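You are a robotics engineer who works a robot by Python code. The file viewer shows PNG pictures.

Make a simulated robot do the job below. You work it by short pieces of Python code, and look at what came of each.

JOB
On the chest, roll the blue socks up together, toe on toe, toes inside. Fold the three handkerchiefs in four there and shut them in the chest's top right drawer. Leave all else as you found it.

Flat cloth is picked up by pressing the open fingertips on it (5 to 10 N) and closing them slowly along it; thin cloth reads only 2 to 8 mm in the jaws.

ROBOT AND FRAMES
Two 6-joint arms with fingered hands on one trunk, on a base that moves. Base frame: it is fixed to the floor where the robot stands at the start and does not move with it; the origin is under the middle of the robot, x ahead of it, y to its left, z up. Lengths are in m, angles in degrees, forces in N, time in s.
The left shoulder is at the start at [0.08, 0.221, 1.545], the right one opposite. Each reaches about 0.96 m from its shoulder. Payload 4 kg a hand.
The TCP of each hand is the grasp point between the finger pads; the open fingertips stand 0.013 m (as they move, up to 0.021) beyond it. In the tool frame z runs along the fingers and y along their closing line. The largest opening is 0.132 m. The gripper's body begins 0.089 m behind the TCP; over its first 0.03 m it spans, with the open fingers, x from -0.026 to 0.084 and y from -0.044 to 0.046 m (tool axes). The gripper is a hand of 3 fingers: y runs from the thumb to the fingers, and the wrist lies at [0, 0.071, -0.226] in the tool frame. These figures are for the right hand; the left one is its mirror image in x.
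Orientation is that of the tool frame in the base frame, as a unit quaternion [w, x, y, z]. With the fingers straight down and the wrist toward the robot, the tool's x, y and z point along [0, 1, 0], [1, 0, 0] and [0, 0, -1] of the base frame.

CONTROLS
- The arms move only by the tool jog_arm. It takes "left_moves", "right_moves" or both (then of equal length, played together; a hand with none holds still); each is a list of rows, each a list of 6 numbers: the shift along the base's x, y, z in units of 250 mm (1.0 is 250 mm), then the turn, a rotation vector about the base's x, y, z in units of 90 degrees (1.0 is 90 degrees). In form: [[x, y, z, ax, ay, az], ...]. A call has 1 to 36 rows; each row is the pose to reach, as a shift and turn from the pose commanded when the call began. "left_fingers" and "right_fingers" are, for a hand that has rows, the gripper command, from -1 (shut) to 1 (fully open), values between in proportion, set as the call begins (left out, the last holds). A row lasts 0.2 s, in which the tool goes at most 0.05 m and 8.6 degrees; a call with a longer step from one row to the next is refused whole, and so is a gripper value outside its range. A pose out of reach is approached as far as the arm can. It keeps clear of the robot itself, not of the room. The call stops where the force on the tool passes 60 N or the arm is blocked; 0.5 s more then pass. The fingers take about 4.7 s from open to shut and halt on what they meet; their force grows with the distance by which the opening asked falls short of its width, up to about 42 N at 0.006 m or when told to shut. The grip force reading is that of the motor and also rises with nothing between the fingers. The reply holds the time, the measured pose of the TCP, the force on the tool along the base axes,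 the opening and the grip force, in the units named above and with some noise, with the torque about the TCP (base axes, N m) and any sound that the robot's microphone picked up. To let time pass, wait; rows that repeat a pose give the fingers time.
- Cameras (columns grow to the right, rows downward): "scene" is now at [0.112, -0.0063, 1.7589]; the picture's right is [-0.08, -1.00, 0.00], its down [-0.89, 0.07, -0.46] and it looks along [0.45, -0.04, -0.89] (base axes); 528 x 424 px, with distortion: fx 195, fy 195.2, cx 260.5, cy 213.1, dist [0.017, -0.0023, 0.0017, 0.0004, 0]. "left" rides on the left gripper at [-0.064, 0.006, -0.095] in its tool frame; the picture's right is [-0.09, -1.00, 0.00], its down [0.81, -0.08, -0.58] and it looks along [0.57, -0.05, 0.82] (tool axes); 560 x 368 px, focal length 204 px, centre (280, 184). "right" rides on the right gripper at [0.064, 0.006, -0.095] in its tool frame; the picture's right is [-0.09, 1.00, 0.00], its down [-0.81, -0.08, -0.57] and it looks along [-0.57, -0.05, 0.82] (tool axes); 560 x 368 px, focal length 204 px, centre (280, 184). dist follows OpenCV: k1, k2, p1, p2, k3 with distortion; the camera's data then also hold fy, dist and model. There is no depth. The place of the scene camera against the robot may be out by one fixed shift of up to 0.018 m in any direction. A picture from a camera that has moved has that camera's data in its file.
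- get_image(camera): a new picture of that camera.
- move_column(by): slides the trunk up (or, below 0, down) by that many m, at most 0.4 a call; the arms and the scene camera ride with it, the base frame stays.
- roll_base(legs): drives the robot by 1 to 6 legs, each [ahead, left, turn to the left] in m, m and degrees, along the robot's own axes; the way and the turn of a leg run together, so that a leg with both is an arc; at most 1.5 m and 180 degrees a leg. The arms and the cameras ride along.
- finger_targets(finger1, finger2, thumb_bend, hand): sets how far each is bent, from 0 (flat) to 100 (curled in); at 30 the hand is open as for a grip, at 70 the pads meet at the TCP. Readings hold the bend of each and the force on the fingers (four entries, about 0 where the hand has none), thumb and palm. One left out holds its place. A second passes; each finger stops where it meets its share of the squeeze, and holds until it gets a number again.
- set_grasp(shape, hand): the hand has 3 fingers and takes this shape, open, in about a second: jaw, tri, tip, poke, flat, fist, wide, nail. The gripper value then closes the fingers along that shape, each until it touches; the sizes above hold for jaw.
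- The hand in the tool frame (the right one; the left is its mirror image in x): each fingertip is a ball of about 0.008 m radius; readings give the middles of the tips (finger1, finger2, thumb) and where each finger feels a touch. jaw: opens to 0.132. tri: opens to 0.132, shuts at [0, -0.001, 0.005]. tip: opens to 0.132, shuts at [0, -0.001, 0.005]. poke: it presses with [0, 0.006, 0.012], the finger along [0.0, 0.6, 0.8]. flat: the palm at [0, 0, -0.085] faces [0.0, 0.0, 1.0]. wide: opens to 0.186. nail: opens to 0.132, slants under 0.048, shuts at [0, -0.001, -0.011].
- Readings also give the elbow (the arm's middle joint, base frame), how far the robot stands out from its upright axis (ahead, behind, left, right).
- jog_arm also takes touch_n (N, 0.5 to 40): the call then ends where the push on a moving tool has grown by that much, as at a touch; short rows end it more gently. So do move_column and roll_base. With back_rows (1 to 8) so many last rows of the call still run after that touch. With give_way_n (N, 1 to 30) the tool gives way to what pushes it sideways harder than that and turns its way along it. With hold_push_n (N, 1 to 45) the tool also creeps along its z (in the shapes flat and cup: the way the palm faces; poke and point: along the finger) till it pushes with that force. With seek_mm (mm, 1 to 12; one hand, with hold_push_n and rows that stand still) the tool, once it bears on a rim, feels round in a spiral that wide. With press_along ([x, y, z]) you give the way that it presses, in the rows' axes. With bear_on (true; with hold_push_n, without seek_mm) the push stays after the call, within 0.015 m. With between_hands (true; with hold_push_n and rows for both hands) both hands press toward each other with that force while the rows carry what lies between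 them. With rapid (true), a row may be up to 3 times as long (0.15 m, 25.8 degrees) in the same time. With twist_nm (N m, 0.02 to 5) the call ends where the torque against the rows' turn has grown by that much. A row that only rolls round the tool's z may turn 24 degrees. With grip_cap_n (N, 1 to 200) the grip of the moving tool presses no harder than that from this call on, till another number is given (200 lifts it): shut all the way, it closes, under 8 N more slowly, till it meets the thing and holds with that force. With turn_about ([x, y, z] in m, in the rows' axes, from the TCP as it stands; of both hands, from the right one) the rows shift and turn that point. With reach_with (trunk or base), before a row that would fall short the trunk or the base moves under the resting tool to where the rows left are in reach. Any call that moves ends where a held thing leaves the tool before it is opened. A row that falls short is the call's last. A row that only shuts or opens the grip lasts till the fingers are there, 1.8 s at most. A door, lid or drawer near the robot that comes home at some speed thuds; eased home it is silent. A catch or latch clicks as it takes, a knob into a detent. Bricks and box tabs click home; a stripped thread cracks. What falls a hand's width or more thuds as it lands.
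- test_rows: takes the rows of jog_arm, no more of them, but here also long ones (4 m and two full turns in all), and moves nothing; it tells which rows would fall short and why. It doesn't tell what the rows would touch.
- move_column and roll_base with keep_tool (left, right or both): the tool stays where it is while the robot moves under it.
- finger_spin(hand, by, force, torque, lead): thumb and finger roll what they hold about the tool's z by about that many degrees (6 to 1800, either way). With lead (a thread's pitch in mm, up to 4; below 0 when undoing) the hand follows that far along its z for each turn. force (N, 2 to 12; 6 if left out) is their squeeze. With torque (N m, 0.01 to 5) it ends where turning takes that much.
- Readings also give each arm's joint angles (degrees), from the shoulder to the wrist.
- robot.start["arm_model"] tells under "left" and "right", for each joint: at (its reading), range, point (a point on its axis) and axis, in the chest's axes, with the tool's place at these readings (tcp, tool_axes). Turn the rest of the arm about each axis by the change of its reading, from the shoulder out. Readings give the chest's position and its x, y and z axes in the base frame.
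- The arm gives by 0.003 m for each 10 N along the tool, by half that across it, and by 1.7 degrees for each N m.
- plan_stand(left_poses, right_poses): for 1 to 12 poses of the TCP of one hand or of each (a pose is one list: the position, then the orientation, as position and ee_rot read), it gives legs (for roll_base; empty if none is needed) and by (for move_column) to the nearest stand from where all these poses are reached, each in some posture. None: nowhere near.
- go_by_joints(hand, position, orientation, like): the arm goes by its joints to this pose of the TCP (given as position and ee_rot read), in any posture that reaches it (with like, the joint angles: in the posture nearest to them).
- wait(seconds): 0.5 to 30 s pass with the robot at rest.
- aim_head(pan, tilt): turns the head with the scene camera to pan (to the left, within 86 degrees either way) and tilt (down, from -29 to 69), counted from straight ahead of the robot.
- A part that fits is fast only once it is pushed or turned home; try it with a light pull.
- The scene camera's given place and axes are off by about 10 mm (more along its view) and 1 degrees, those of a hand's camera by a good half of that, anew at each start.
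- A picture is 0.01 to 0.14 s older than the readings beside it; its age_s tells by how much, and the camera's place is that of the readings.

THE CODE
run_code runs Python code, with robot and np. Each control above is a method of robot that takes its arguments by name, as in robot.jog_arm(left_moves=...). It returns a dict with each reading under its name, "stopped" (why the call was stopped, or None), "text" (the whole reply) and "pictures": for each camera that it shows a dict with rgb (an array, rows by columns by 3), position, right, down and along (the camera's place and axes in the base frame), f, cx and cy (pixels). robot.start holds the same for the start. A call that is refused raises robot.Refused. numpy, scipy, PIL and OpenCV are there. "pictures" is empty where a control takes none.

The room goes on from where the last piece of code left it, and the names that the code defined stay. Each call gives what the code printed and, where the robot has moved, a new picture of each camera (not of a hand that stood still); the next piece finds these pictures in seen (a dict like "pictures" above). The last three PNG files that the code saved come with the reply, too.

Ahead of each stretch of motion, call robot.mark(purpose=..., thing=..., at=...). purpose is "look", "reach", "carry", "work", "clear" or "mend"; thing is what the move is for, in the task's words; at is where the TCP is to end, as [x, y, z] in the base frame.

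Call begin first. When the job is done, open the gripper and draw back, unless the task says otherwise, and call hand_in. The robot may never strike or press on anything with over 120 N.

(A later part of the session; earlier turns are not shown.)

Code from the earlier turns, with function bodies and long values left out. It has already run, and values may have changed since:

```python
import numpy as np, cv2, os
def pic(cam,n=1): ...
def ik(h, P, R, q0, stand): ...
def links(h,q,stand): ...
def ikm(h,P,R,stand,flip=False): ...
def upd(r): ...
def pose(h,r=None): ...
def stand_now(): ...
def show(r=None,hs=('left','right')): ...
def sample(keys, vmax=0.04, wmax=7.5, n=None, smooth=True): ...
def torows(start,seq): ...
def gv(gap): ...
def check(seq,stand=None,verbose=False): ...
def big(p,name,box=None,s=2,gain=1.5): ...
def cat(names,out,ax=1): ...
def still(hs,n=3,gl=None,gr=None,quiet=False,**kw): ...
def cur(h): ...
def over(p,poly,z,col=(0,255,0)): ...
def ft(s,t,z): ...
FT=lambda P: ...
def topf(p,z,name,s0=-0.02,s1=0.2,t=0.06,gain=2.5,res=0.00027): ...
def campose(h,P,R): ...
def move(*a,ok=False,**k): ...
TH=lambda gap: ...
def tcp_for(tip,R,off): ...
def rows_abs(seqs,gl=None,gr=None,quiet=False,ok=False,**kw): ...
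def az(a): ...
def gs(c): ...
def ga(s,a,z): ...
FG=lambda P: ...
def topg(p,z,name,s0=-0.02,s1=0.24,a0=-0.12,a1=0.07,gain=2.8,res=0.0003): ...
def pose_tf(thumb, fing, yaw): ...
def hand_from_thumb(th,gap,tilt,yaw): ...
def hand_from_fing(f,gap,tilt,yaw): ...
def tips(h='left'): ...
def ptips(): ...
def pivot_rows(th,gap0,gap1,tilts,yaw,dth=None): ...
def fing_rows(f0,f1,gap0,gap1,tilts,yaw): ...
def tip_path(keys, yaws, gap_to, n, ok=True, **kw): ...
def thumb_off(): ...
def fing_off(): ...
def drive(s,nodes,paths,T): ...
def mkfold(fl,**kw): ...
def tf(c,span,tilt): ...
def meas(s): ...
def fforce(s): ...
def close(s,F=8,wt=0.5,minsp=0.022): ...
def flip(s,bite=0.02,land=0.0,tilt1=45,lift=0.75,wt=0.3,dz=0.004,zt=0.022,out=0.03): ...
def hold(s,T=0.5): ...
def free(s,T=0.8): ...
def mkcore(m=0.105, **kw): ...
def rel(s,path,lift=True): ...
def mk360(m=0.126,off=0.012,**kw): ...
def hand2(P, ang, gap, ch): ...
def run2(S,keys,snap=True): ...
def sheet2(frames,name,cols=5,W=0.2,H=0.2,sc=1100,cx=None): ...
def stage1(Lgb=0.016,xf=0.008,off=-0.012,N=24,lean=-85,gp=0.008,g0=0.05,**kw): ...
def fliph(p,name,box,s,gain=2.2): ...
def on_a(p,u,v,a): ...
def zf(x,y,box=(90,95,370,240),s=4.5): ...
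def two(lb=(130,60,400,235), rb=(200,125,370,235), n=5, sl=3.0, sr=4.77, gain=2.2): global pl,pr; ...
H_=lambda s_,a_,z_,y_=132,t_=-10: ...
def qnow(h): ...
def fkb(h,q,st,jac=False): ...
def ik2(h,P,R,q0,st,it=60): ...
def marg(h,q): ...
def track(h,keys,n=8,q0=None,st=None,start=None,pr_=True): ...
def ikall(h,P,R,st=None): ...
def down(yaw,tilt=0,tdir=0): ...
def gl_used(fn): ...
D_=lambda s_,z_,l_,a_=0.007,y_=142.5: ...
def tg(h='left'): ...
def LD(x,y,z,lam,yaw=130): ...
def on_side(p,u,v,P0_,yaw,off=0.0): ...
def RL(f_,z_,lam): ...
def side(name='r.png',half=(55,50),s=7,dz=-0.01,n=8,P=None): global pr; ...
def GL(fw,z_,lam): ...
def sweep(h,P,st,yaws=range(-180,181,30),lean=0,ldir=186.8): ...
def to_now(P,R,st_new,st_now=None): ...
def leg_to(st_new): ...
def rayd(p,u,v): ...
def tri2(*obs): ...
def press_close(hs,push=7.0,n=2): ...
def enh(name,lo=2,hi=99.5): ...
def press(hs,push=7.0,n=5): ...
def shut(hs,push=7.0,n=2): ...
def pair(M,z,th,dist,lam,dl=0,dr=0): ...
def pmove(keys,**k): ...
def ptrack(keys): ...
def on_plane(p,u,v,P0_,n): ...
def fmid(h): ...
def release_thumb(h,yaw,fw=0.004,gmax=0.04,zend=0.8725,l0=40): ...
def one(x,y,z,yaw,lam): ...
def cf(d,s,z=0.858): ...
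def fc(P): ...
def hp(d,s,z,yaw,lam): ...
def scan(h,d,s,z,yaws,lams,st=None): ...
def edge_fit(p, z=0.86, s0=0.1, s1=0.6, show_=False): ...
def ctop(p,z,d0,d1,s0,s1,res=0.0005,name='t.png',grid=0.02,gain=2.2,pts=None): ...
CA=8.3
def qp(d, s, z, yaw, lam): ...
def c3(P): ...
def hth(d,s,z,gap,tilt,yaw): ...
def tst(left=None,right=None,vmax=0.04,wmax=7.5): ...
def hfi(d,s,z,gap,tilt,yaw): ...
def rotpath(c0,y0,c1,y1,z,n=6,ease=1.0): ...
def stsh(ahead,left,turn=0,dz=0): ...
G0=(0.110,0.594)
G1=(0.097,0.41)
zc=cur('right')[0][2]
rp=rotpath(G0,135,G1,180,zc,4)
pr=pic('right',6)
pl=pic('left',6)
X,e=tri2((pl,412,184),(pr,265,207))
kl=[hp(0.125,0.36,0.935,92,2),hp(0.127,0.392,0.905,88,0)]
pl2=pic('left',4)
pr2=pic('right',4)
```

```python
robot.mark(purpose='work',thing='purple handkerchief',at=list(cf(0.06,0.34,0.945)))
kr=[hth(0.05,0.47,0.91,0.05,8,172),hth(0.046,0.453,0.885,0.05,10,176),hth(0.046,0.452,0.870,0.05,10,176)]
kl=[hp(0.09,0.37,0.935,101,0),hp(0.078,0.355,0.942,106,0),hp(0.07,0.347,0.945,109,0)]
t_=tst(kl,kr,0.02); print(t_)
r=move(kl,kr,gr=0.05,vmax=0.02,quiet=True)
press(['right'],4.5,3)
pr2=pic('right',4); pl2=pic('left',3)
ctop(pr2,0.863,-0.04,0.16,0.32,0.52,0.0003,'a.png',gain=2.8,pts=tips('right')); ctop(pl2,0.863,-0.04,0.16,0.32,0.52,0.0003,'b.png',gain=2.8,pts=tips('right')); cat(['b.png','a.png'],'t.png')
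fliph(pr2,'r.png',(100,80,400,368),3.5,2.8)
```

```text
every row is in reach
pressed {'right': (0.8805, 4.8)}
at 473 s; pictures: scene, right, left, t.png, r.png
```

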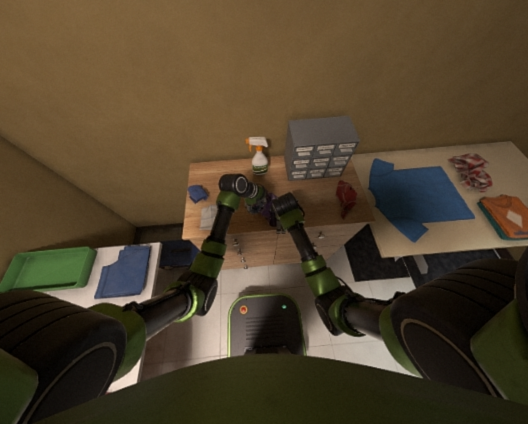

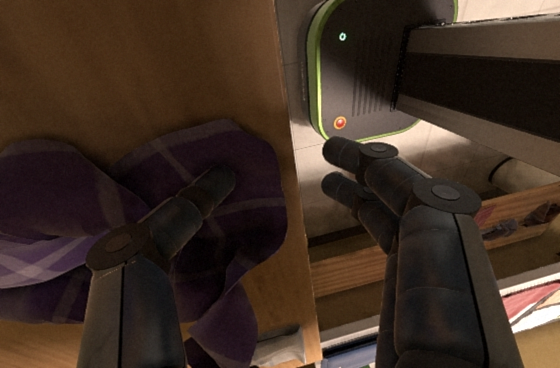

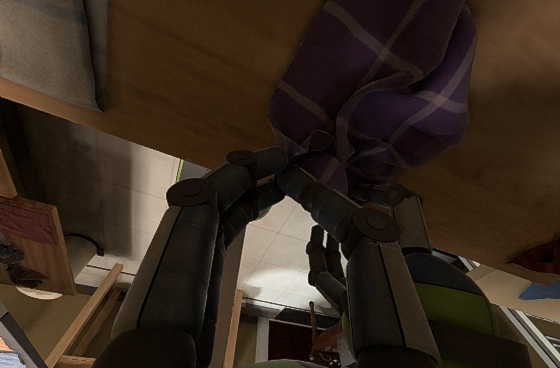

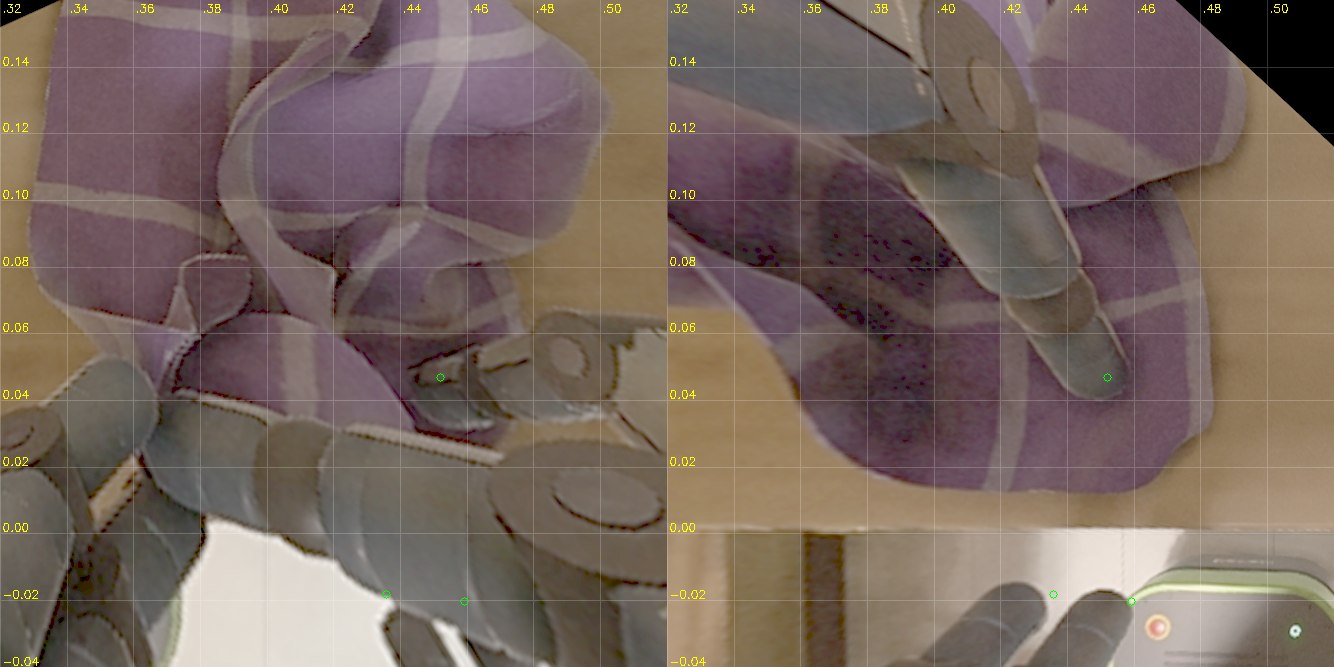

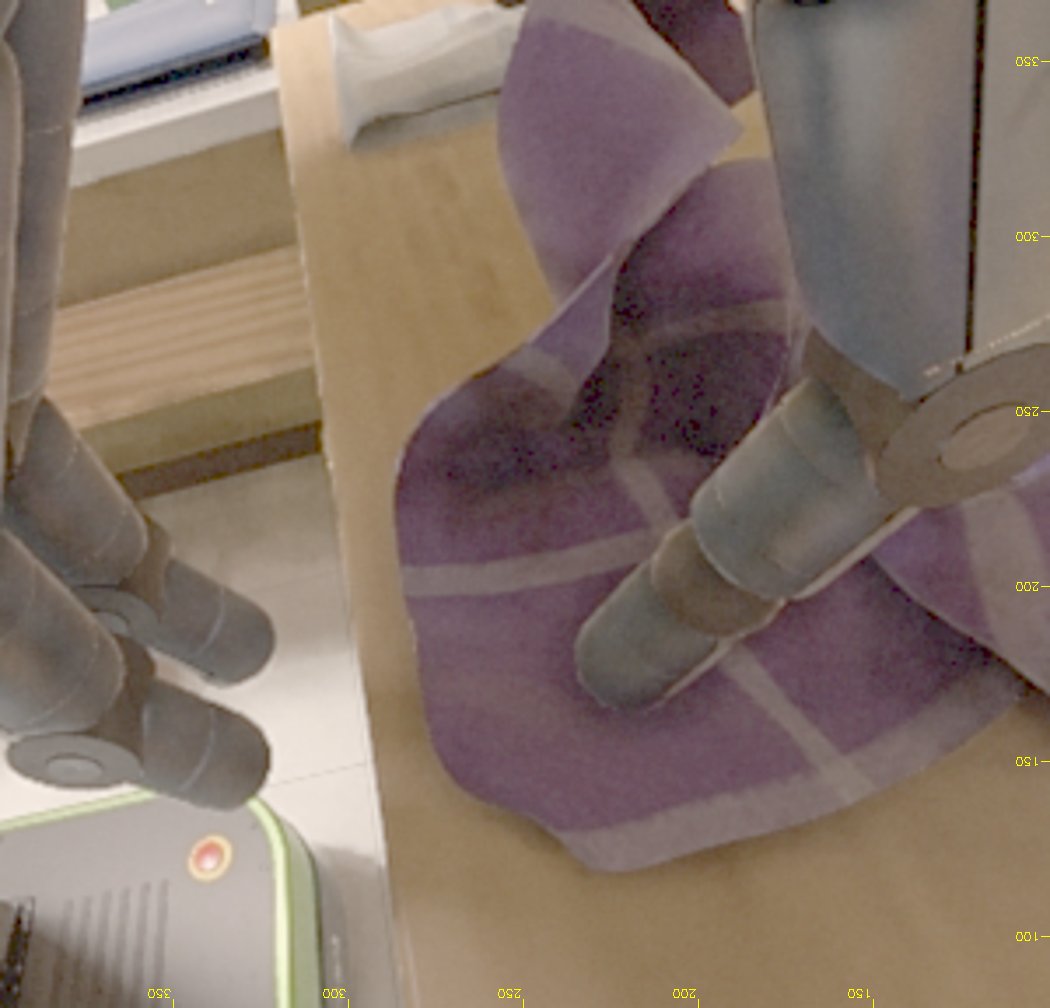

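```python
Pr,Rr=cur('right')
kr=[(Pr-0.02*az(CA)+0.004*az(CA+90),Rr),(Pr-0.040*az(CA)+0.01*az(CA+90),Rr)]
kl=[hp(0.04,0.305,0.94,124,3),hp(0.005,0.275,0.925,140,8)]
print(tst(kl,kr,0.02))
r=move(kl,kr,vmax=0.02)
pr2=pic('right',4); pl2=pic('left',3)
ctop(pr2,0.861,-0.06,0.14,0.30,0.50,0.0003,'a.png',gain=2.8,pts=tips('right')); ctop(pl2,0.861,-0.06,0.14,0.30,0.50,0.0003,'b.png',gain=2.8,pts=tips('right')); cat(['b.png','a.png'],'t.png')
fliph(pr2,'r.png',(100,80,400,368),3.5,2.8); big(pl2,'l.png',None,2,2.8)
```

```text
every row is in reach
t 475.0 stopped None stand [0.093, 0.2392, 6.9] 1.4703
  left [0.542  0.3691 0.9252] yaw 148 z [ 0.12 -0.07 -0.99] F [-0.7, 0.2, -0.2] gap 0.0 gf 20.3 ff [0.0, 0.0, 0.0, 0.0, 0.0, 0.0] q [-16.1, -10.8, 0.0, 114.5, 19.0, -59.3, 154.3]
  right [0.5354 0.2015 0.8807] yaw -176 z [-0.17 -0.01 -0.99] F [0.4, -0.5, 3.3] gap 0.049 gf 0.1 ff [0.1, 0.1, 0.0, 0.1, 0.0, 0.0] q [-22.3, -5.7, 0.0, 105.7, -13.1, -72.6, -154.0]
at 475 s; pictures: scene, right, left, t.png, r.png, l.png
```

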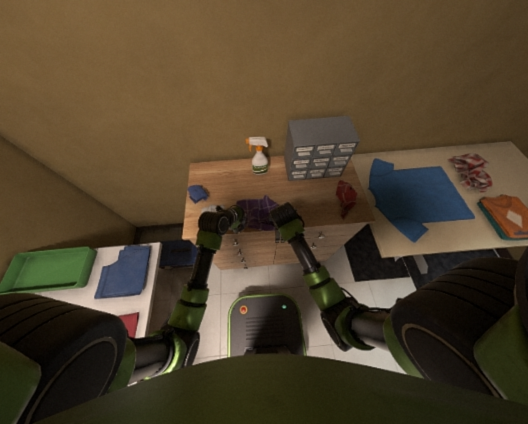

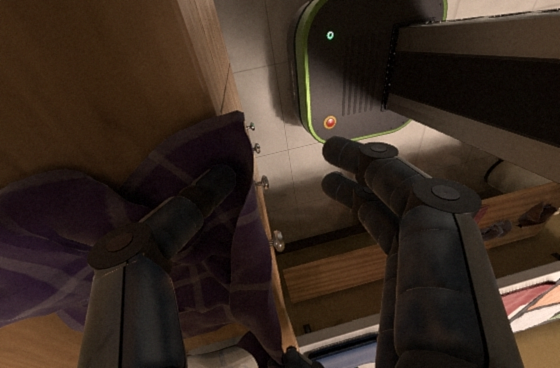

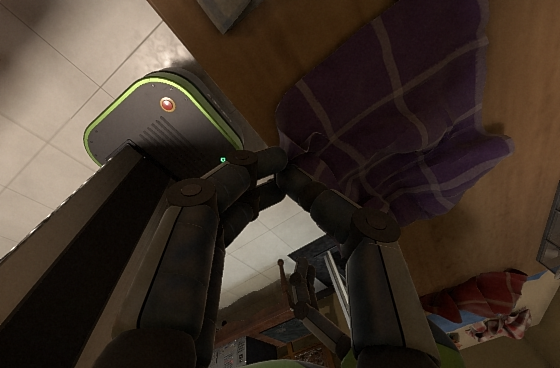

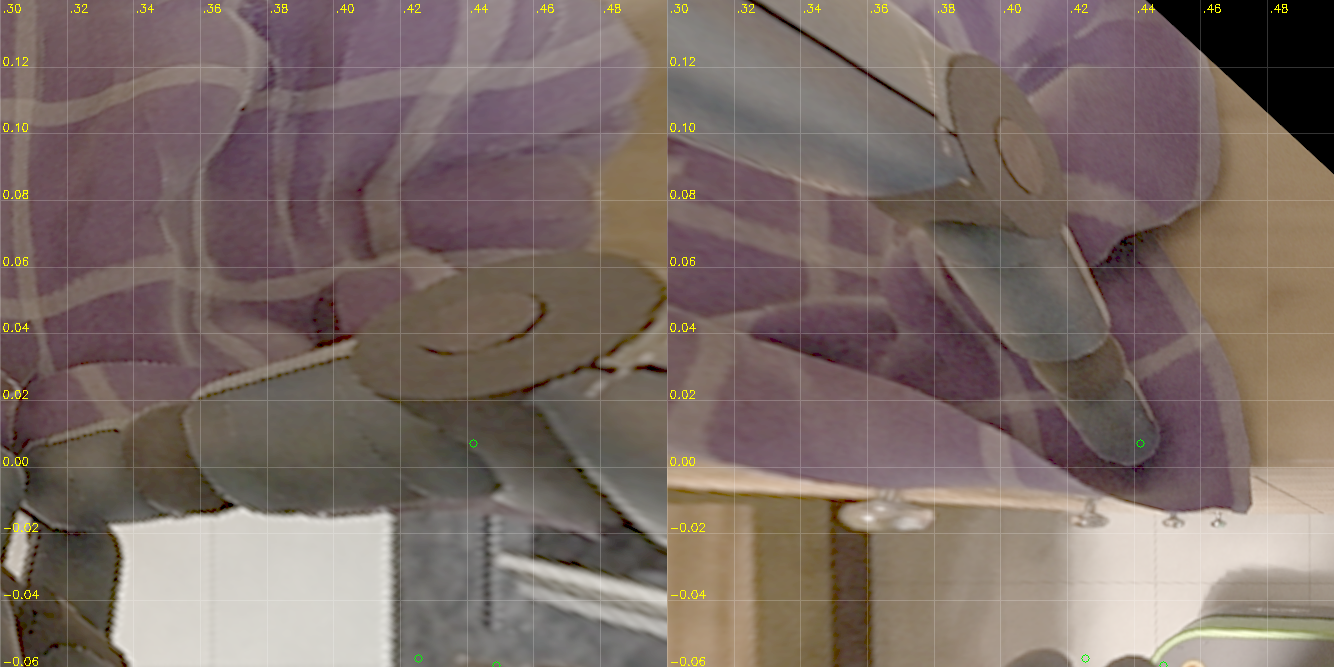

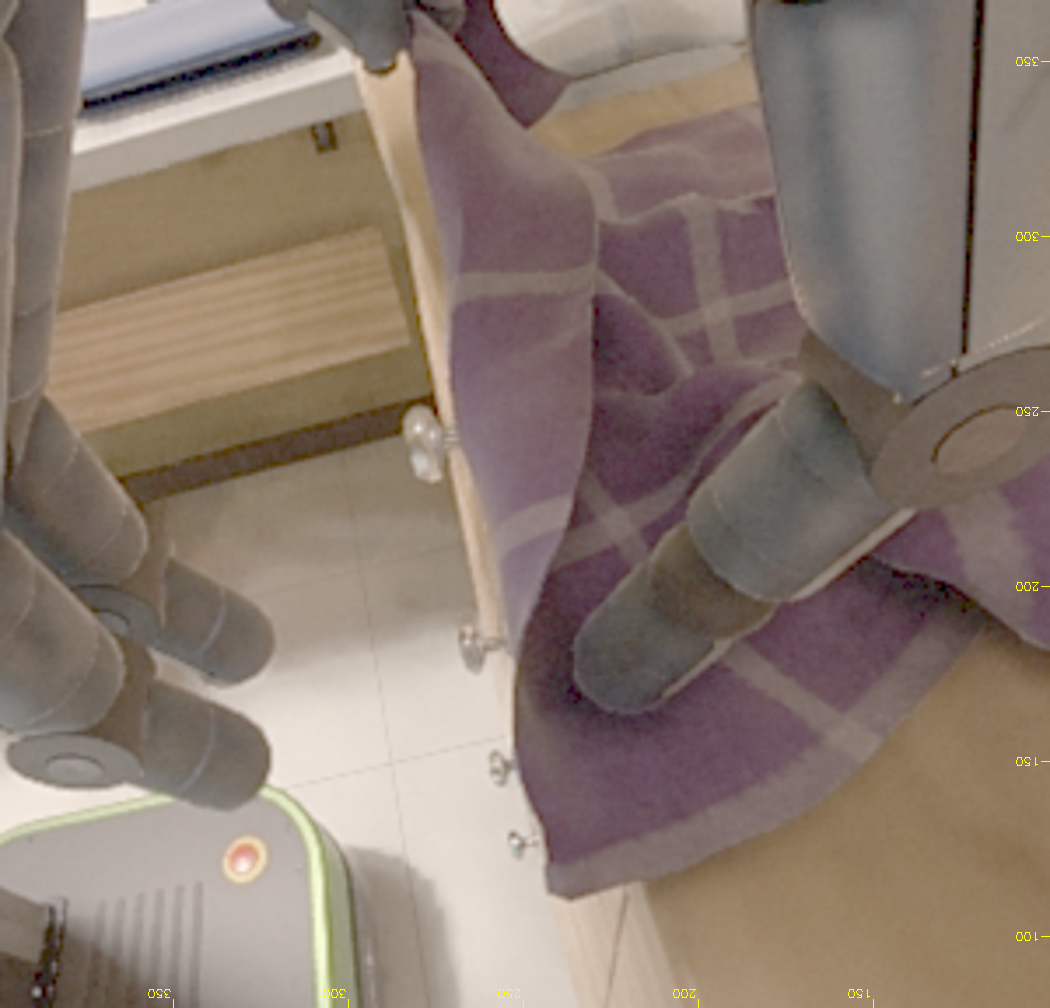

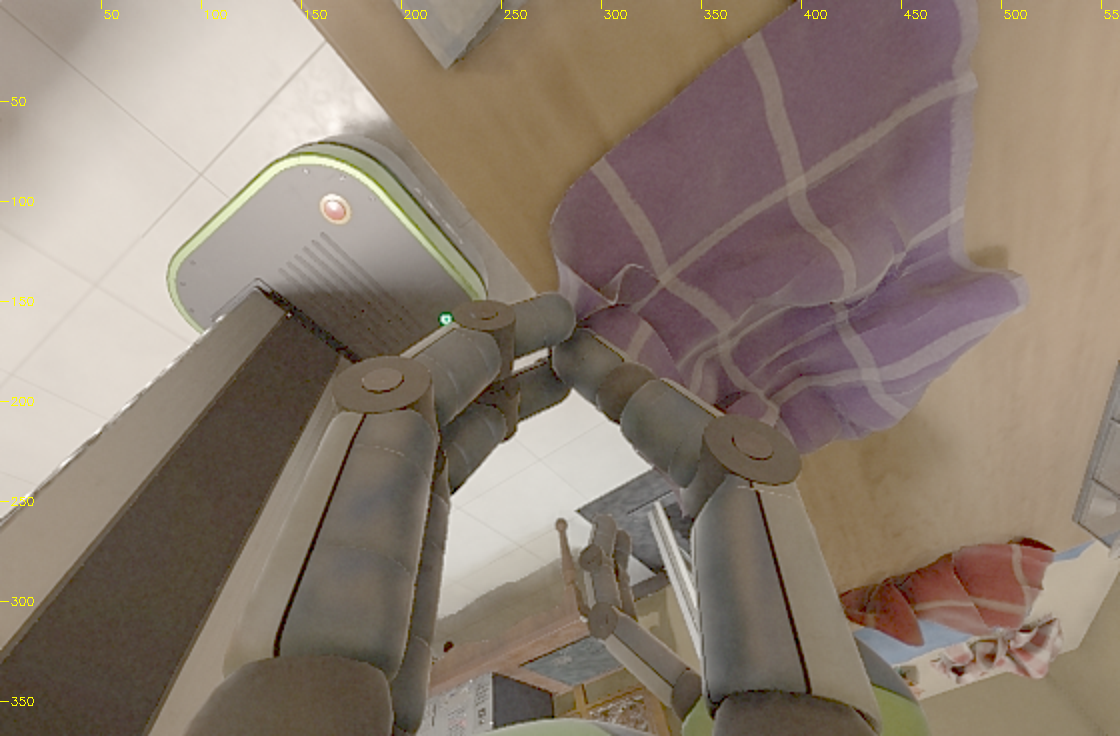

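```python
kr=[qp(-0.027,0.448,0.888,175,4),qp(-0.028,0.456,0.872,174,32),qp(-0.022,0.460,0.858,174,54),qp(-0.013,0.460,0.854,174,68)]
track('right',kr); t_=tst(None,kr,0.012); print(t_)
if 'short' not in t_:
    robot.mark(purpose='reach',thing='purple handkerchief',at=list(kr[-1][0]))
    r=move(None,kr,gr=0.054,vmax=0.012,quiet=True)
    pr2=pic('right',4); pl2=pic('left',4)
    big(pr2,'r.png',(170,60,400,300),3.5,2.8); big(pl2,'l.png',(290,190,410,310),7,2.8); cat(['l.png','r.png'],'t.png')
    print([c3(t) for t in tips('right')])
```

```text
right [0.535 0.193 0.893] [ -25  -14  113  -23  -61 -147] err 0.000 dq 2 margin 19 elbow [0.16 0.   1.1 ] wrist [0.45 0.19 1.11]
   right [0.532 0.185 0.876] [-37 -25 107 -72 -42 -99] err 0.000 dq 8 margin 29 elbow [ 0.11 -0.05  1.11] wrist [0.35 0.18 1.03]
   right [0.538 0.181 0.861] [ -45  -24   89 -114  -56  -57] err 0.000 dq 6 margin 41 elbow [ 0.13 -0.06  1.11] wrist [0.31 0.17 0.94]
   right [0.546 0.183 0.856] [ -46  -18   73 -129  -71  -42] err 0.000 dq 2 margin 35 elbow [ 0.15 -0.03  1.1 ] wrist [0.31 0.17 0.87]
every row is in reach
[array([-0.0285,  0.4715,  0.822 ]), array([-0.025 ,  0.4476,  0.8215]), array([-0.0003,  0.4612,  0.8884])]
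at 478 s; pictures: scene, right, t.png
```

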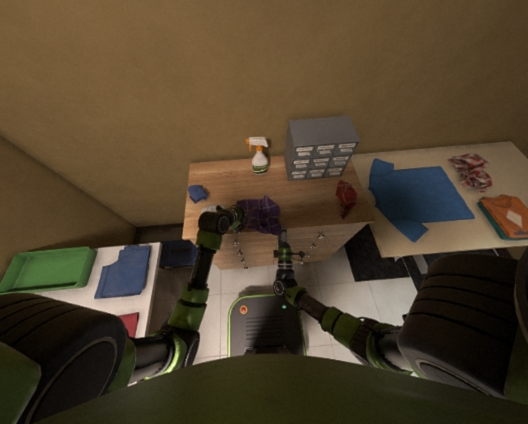

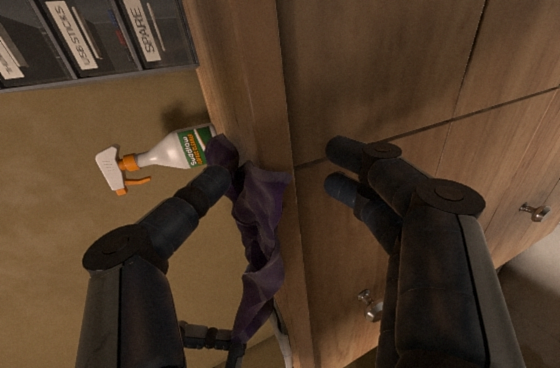

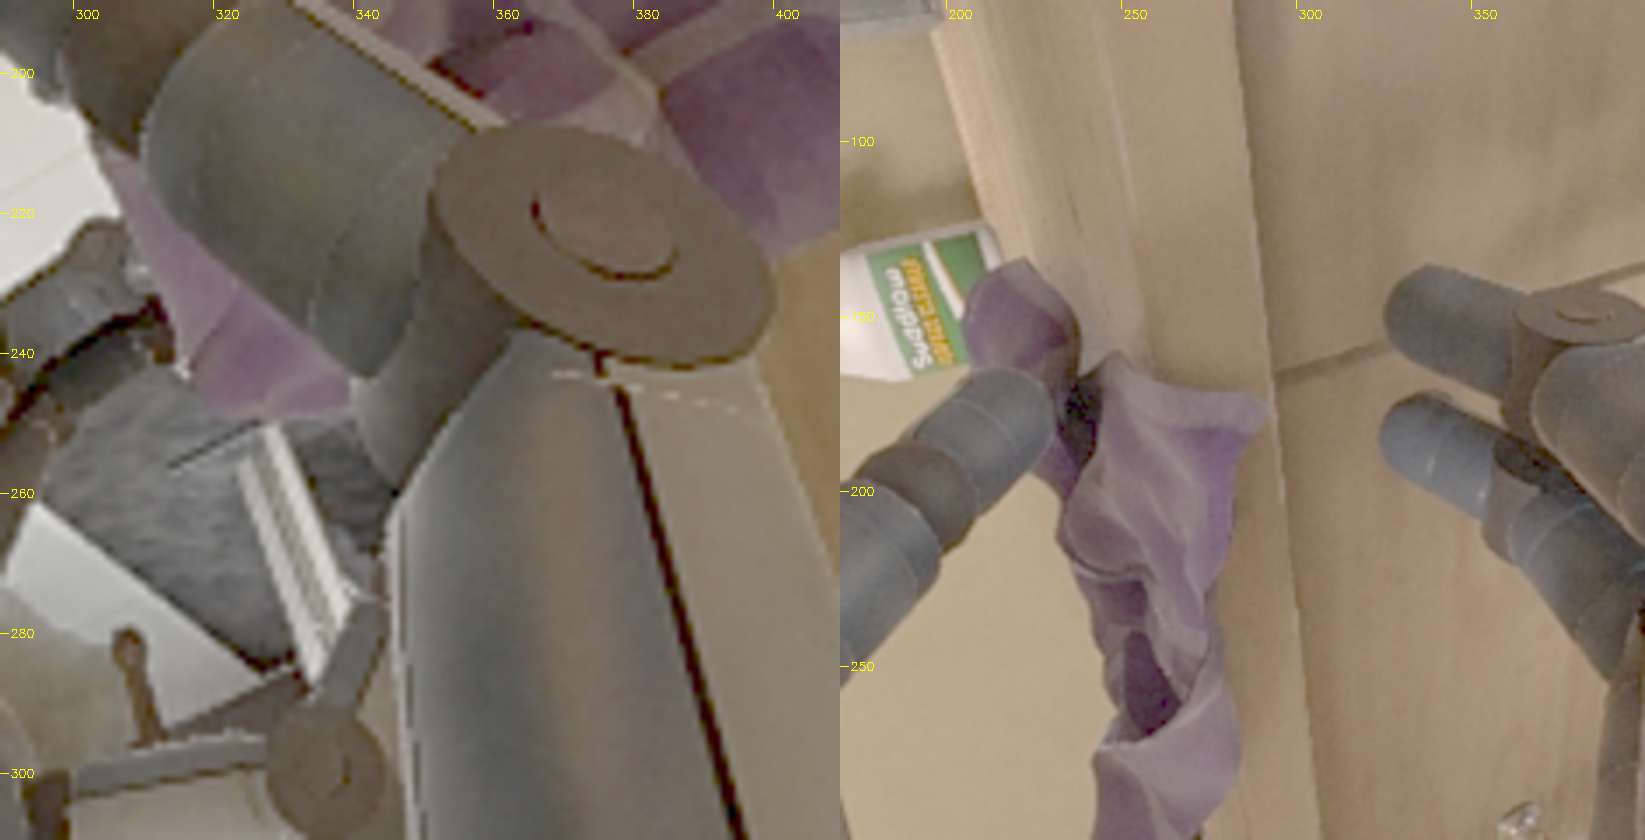

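```python
for b in ((318,247),(316,243),(322,249)):
    X,e=tri2((pr2,292,177),(pl2,*b)); print(c3(X),e)
def ond(p,u,v,d):
    o=np.array(p['position']); r_=rayd(p,u,v); t=(d-fc(o)[0])/(r_@az(CA)); return c3(o+t*r_)
print('side hem at edge',ond(pr2,259,169,0.0),'table edge',ond(pr2,252,135,0.0),'slab bottom',ond(pr2,290,135,0.0))
for d in (-0.012,-0.018,-0.024): print(d,ond(pr2,292,177,d),ond(pr2,282,205,d))
```

```text
[-0.0365  0.4613  0.8489] [0.0081, 0.0081]
[-0.0345  0.4578  0.8463] [0.0105, 0.0105]
[-0.0347  0.463   0.8506] [0.0051, 0.0051]
side hem at edge [-0.      0.4602  0.8623] table edge [-0.      0.4818  0.8624] slab bottom [-0.      0.4765  0.8393]
-0.012 [-0.012   0.4547  0.8458] [-0.012   0.4372  0.8548]
-0.018 [-0.018   0.4581  0.8482] [-0.018   0.4416  0.8566]
-0.024 [-0.024   0.4615  0.8505] [-0.024   0.4461  0.8584]
at 478 s; pictures: none, as the robot has not moved
```

```python
dd=[-0.010,-0.008,-0.008,-0.008,-0.009,-0.009,-0.010,-0.011,-0.011,-0.011,-0.011]
ss=[0.454,0.449,0.447]+[0.447]*8
zz=[0.855,0.856,0.857,0.858,0.859,0.860,0.860,0.861,0.861,0.861,0.861]
r=rows_abs({'right':[qp(d,s,z,174,68) for d,s,z in zip(dd,ss,zz)]},gr=0.0)
pr2=pic('right',3); big(pr2,'r.png',(170,60,400,300),3.5,2.8)
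```

```text
t 480.8 stopped None stand [0.093, 0.2392, 6.9] 1.4703
  right [0.5451 0.196  0.8628] yaw -177 z [ 0.92  0.04 -0.38] F [-0.2, 0.7, 0.4] gap 0.0 gf 20.0 ff [0.0, 0.0, 0.1, 0.1, 0.1, 0.1] q [-48.5, -17.7, 0.0, 74.6, -126.8, -71.7, -44.8]
at 481 s; pictures: scene, right, r.png
```

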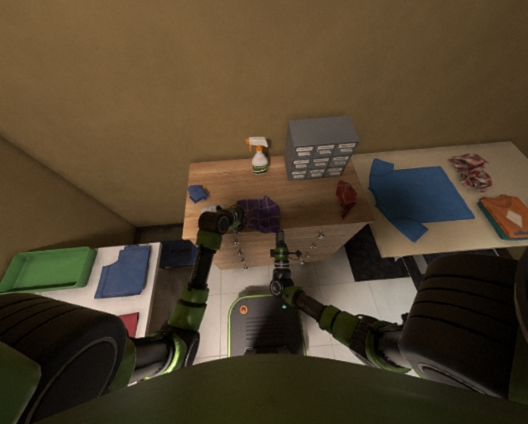

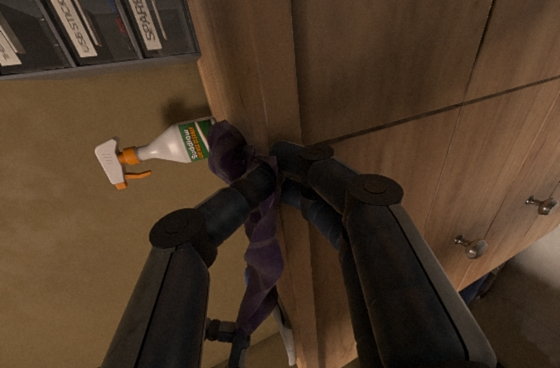

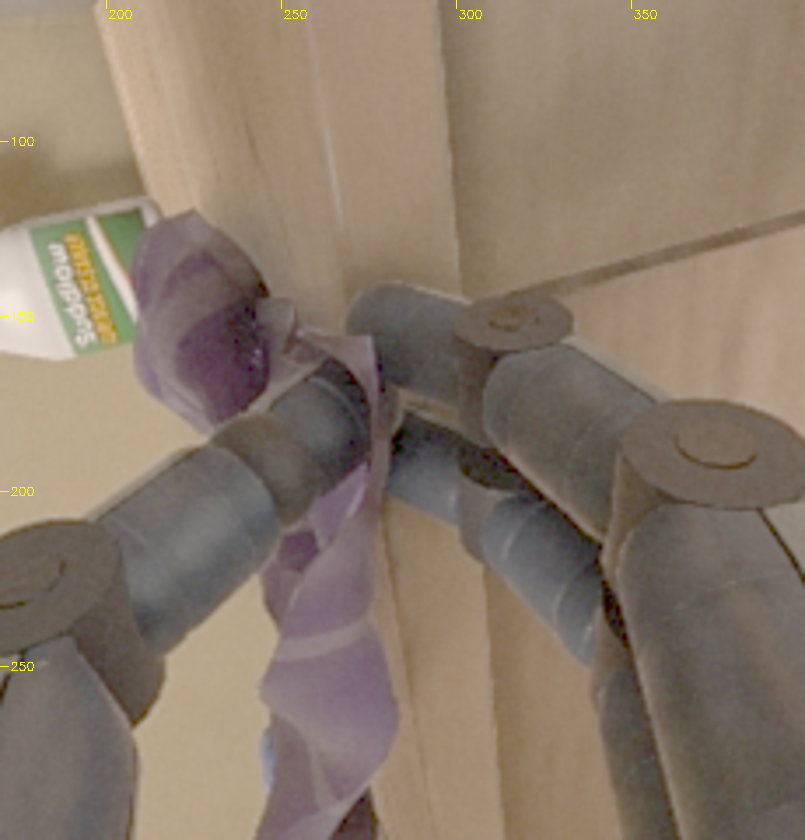

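```python
robot.mark(purpose='work',thing='purple handkerchief',at=list(cf(0.02,0.35,0.92)))
kl=[qp(0.02,0.265,0.98,142,16),qp(0.12,0.256,1.115,142,36)]
kr=[qp(0.005,0.452,0.95,174,62),qp(0.12,0.454,1.115,172,42)]
kl2=[qp(0.165,0.256,1.07,143,28),qp(0.125,0.256,0.985,144,18),qp(0.02,0.256,0.925,145,14)]
kr2=[qp(0.165,0.454,1.07,172,32),qp(0.125,0.454,0.985,173,26),qp(0.02,0.454,0.925,174,28)]
track('left',kl+kl2); track('right',kr+kr2); t_=tst(kl+kl2,kr+kr2,0.03); print(t_)
if 'short' not in t_:
    r=move(kl+kl2,kr+kr2,vmax=0.028)
    pr=pic('right',3); pl=pic('left',3); ps=pic('scene',5)
    big(pr,'r.png',None,1.6,2.6); big(pl,'l.png',None,1.6,2.6); cat(['l.png','r.png'],'u.png'); big(ps,'s.png',(205,170,305,245),9,2.2)
```

```text
left [0.554 0.381 0.985] [-12 -12 123  24 -60 153] err 0.000 dq 1 margin 18 elbow [0.11 0.47 1.1 ] wrist [0.44 0.45 1.18]
   left [0.65  0.405 1.119] [ -2   0 125  40 -59 147] err 0.000 dq 2 margin 20 elbow [0.18 0.47 1.1 ] wrist [0.49 0.5  1.26]
   left [0.695 0.412 1.074] [ -4   7 112  34 -60 148] err 0.000 dq 2 margin 23 elbow [0.23 0.47 1.1 ] wrist [0.55 0.49 1.24]
   left [0.656 0.405 0.99 ] [ -7   2 108  27 -59 150] err 0.000 dq 1 margin 22 elbow [0.2  0.47 1.1 ] wrist [0.54 0.47 1.18]
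   left [0.553 0.39  0.93 ] [-12 -13 115  22 -52 152] err 0.000 dq 2 margin 20 elbow [0.1  0.47 1.1 ] wrist [0.44 0.45 1.13]
   right [0.563 0.193 0.952] [ -43  -25  101 -116  -54  -63] err 0.000 dq 4 margin 38 elbow [ 0.12 -0.06  1.11] wrist [0.33 0.18 1.  ]
   right [0.678 0.208 1.119] [ -26   -4  125  -44  -50 -143] err 0.000 dq 12 margin 22 elbow [0.21 0.04 1.09] wrist [0.47 0.21 1.24]
   right [0.723 0.215 1.074] [ -21    5  113  -33  -53 -149] err 0.000 dq 2 margin 23 elbow [0.26 0.06 1.1 ] wrist [0.54 0.21 1.23]
   right [0.684 0.209 0.989] [ -22   -2  109  -33  -49 -145] err 0.000 dq 1 margin 23 elbow [0.22 0.04 1.09] wrist [0.52 0.21 1.16]
   right [0.58  0.194 0.929] [ -30  -18  113  -50  -43 -125] err 0.000 dq 3 margin 29 elbow [ 0.13 -0.02  1.1 ] wrist [0.41 0.19 1.1 ]
every row is in reach
t 486.0 stopped None stand [0.093, 0.2392, 6.9] 1.4703
  left [0.5519 0.3905 0.9299] yaw 153 z [ 0.22 -0.11 -0.97] F [-0.5, -1.1, -0.2] gap 0.0 gf 20.0 ff [0.0, 0.1, 0.1, 0.0, 0.0, 0.0] q [-11.7, -13.3, 0.0, 115.5, 22.5, -52.2, 152.3]
  right [0.5792 0.193  0.9298] yaw -177 z [ 0.47  0.02 -0.88] F [-0.1, 1.2, 0.1] gap 0.0 gf 8.6 ff [0.1, 0.1, 0.0, 0.0, 0.0, 0.0] q [-29.5, -18.8, 0.0, 114.0, -49.2, -42.8, -125.6]
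at 486 s; pictures: scene, right, left, u.png, s.png
```

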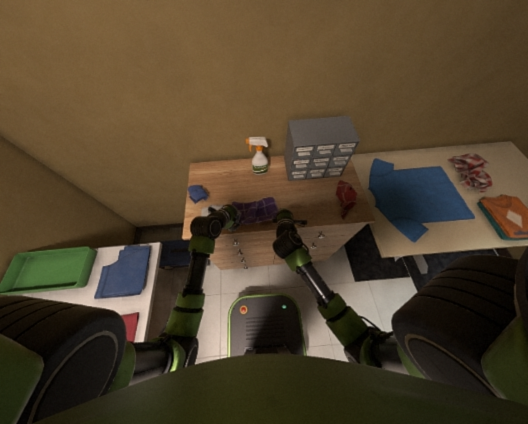

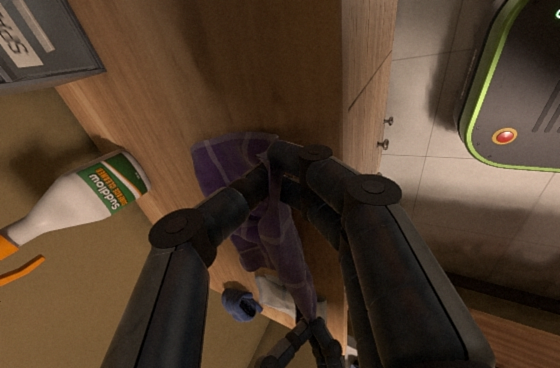

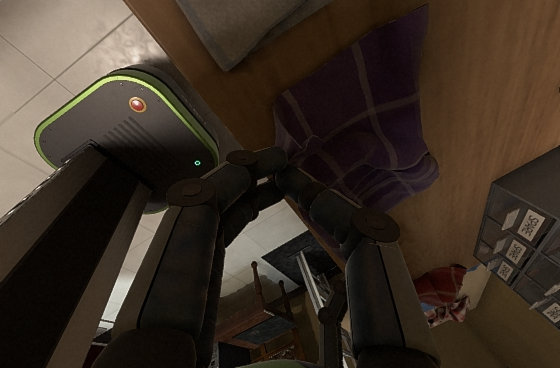

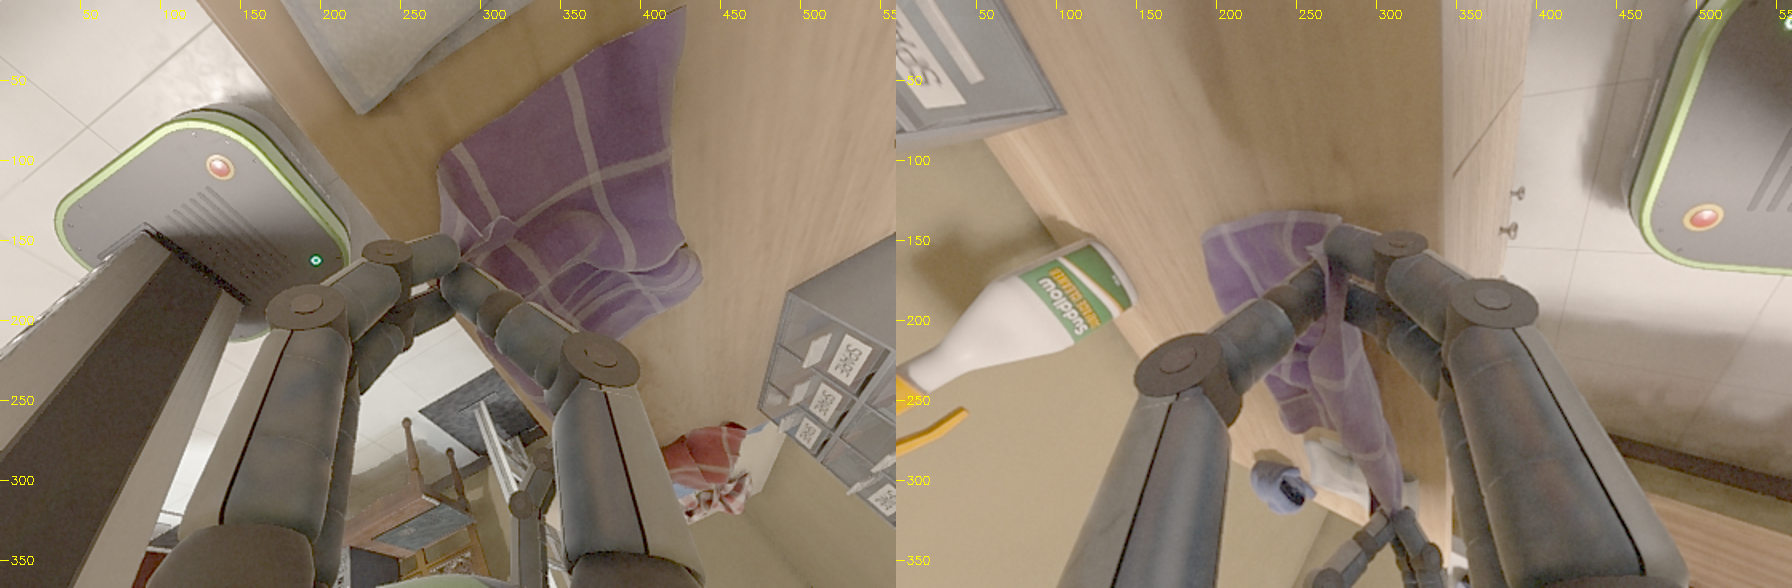

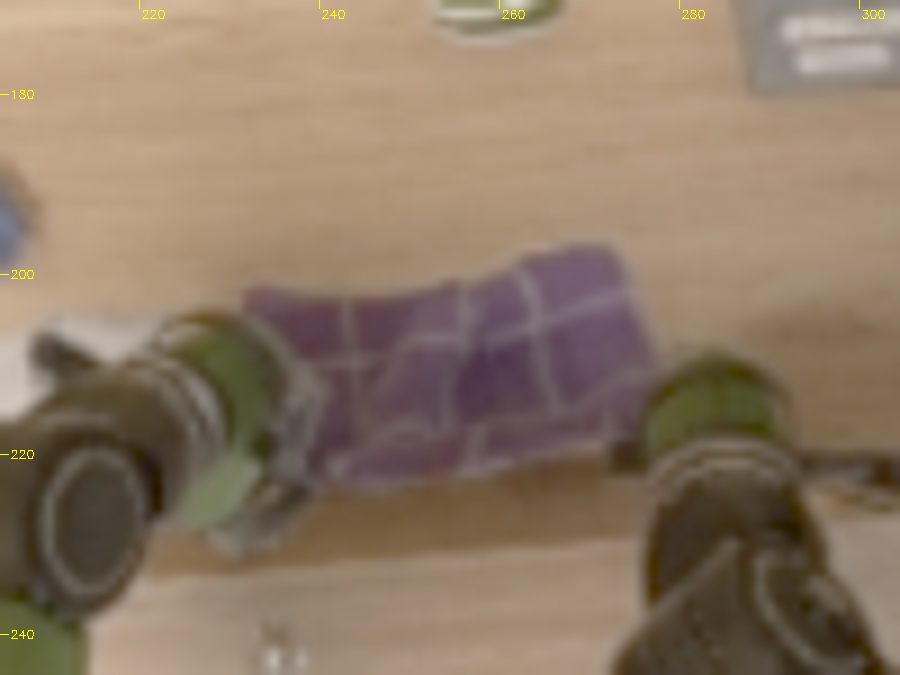

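```python
pr=pic('right',6); pl=pic('left',6)
ctop(pl,0.863,-0.02,0.24,0.20,0.50,0.0004,'a.png',gain=2.8); ctop(pr,0.863,-0.02,0.24,0.20,0.50,0.0004,'b.png',gain=2.8); cat(['a.png','b.png'],'t.png')
big(pl,'l.png',(260,0,460,230),4.5,2.8); fliph(pr,'r.png',(170,110,340,330),4.5,2.8); cat(['l.png','r.png'],'u.png')
```

```text
at 486 s; pictures: t.png, u.png
```

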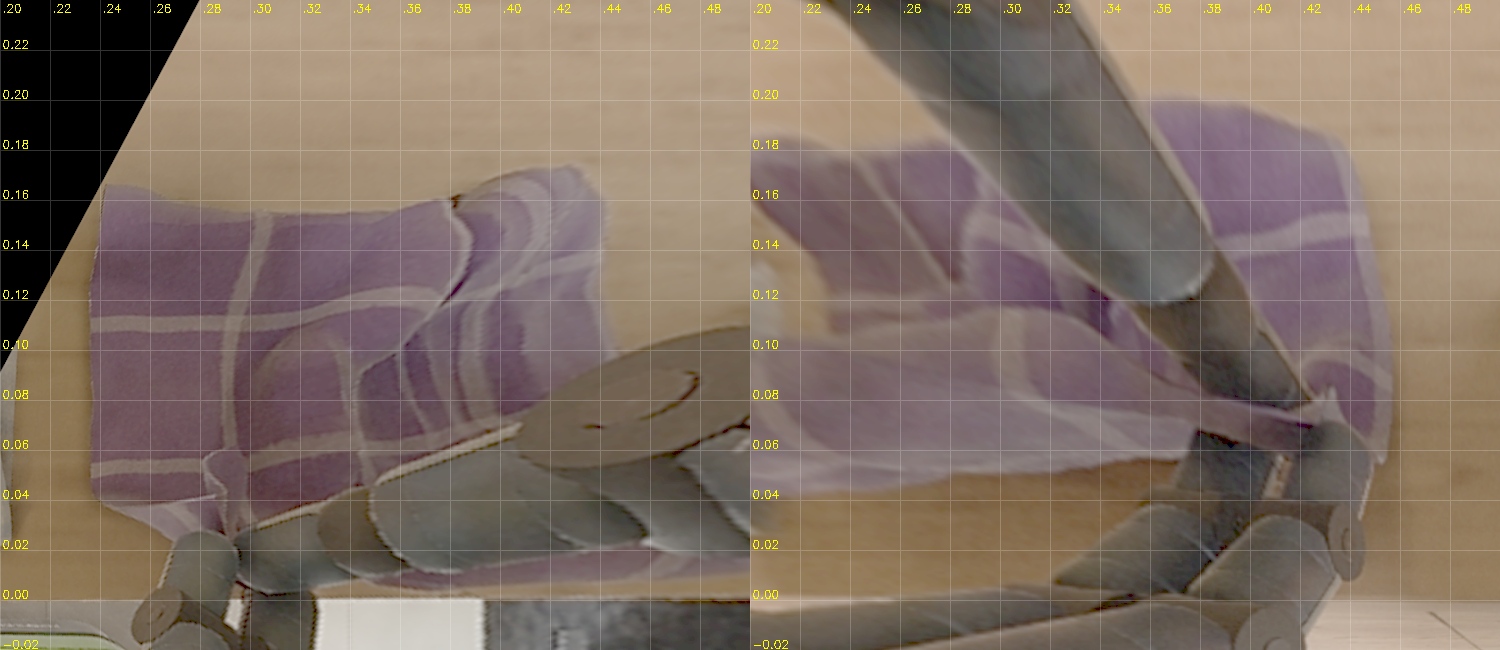

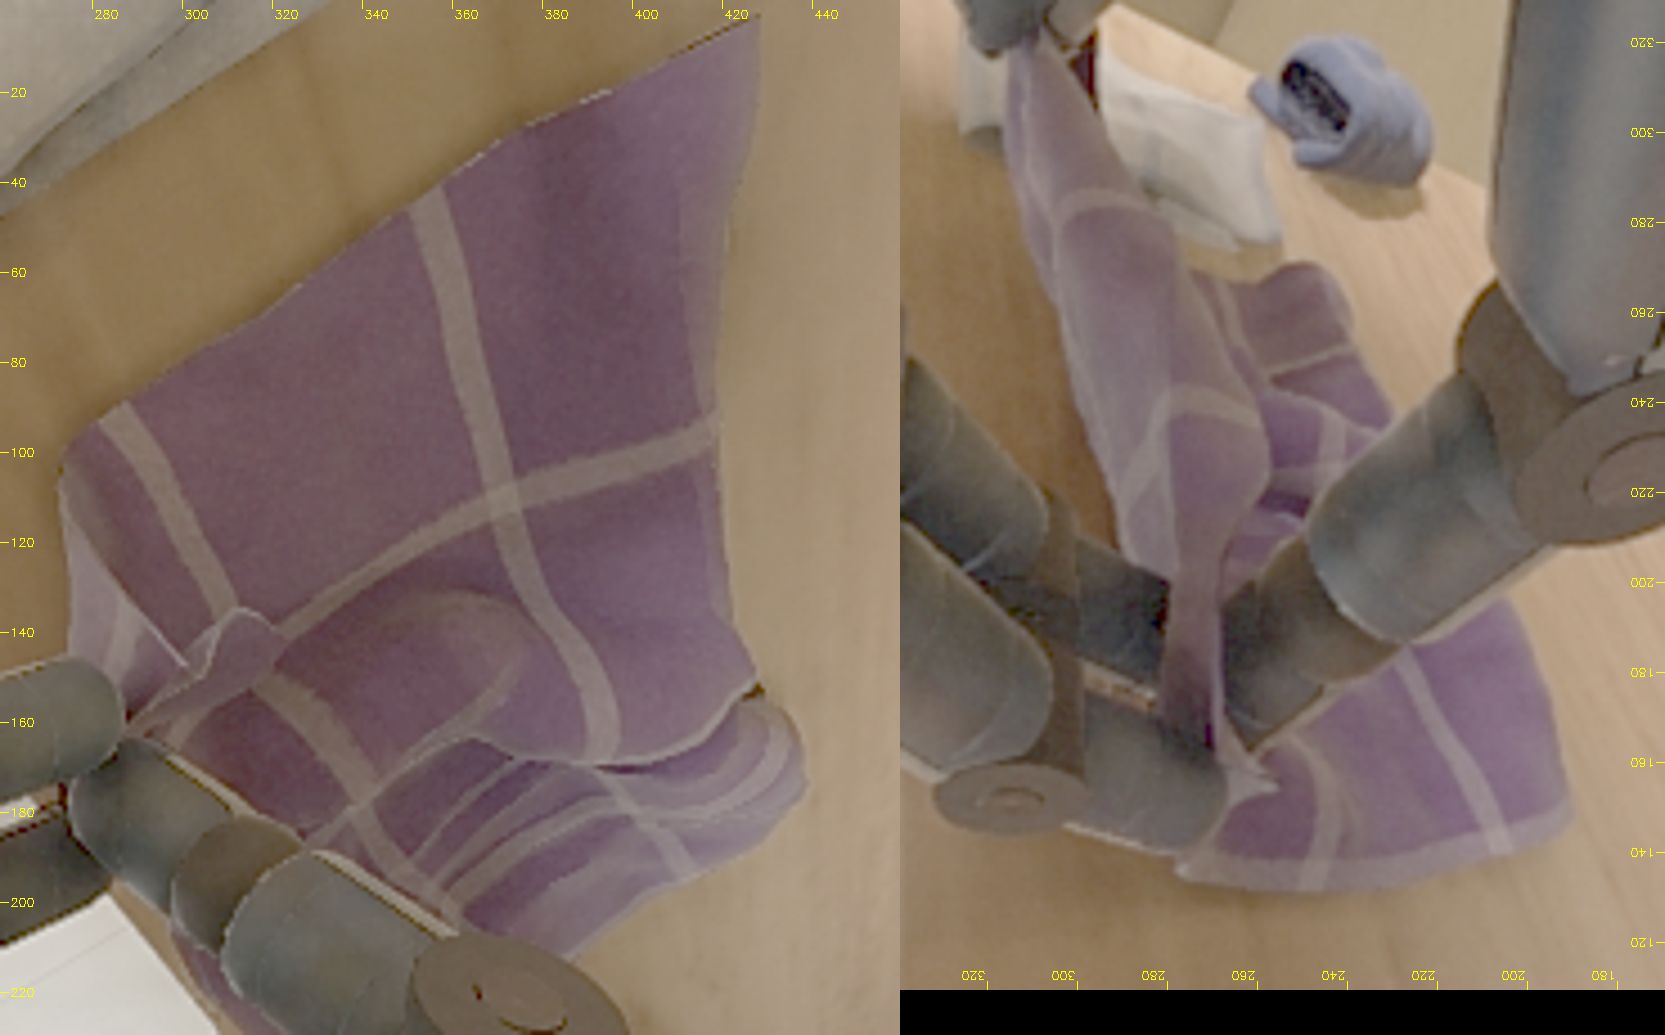

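```python
kl=[qp(-0.04,0.254,0.91,145,18),qp(-0.085,0.253,0.90,145,22)]
kr=[qp(-0.04,0.456,0.91,174,34),qp(-0.085,0.456,0.90,174,42)]
t_=tst(kl,kr,0.03); print(t_)
if 'short' not in t_:
    r=move(kl,kr,vmax=0.022)
    pr=pic('right',4); pl=pic('left',4); ps=pic('scene',5)
    ctop(pl,0.863,-0.06,0.20,0.20,0.50,0.0004,'a.png',gain=2.8); ctop(pr,0.863,-0.06,0.20,0.20,0.50,0.0004,'b.png',gain=2.8); cat(['a.png','b.png'],'t.png')
    big(ps,'s.png',(205,180,305,255),9,2.2); big(pr,'r.png',None,1.6,2.6); big(pl,'l.png',None,1.6,2.6); cat(['l.png','r.png'],'u.png')
```

```text
every row is in reach
t 487.9 stopped None stand [0.093, 0.2392, 6.9] 1.4703
  left [0.4466 0.3782 0.9049] yaw 153 z [ 0.34 -0.17 -0.93] F [0.0, -2.8, -0.6] gap 0.0 gf 20.3 ff [0.0, 0.0, 0.0, 0.0, 0.1, 0.0] q [-15.5, -33.6, 0.0, 121.6, 31.9, -31.1, 143.2]
  right [0.4747 0.1769 0.9045] yaw -177 z [ 0.67  0.03 -0.75] F [-0.2, 3.2, 0.2] gap 0.0 gf 19.9 ff [0.0, 0.1, 0.1, 0.1, 0.0, 0.0] q [-56.0, -33.2, 0.0, 110.9, -87.7, -59.2, -80.5]
at 488 s; pictures: scene, right, left, t.png, s.png, u.png
```

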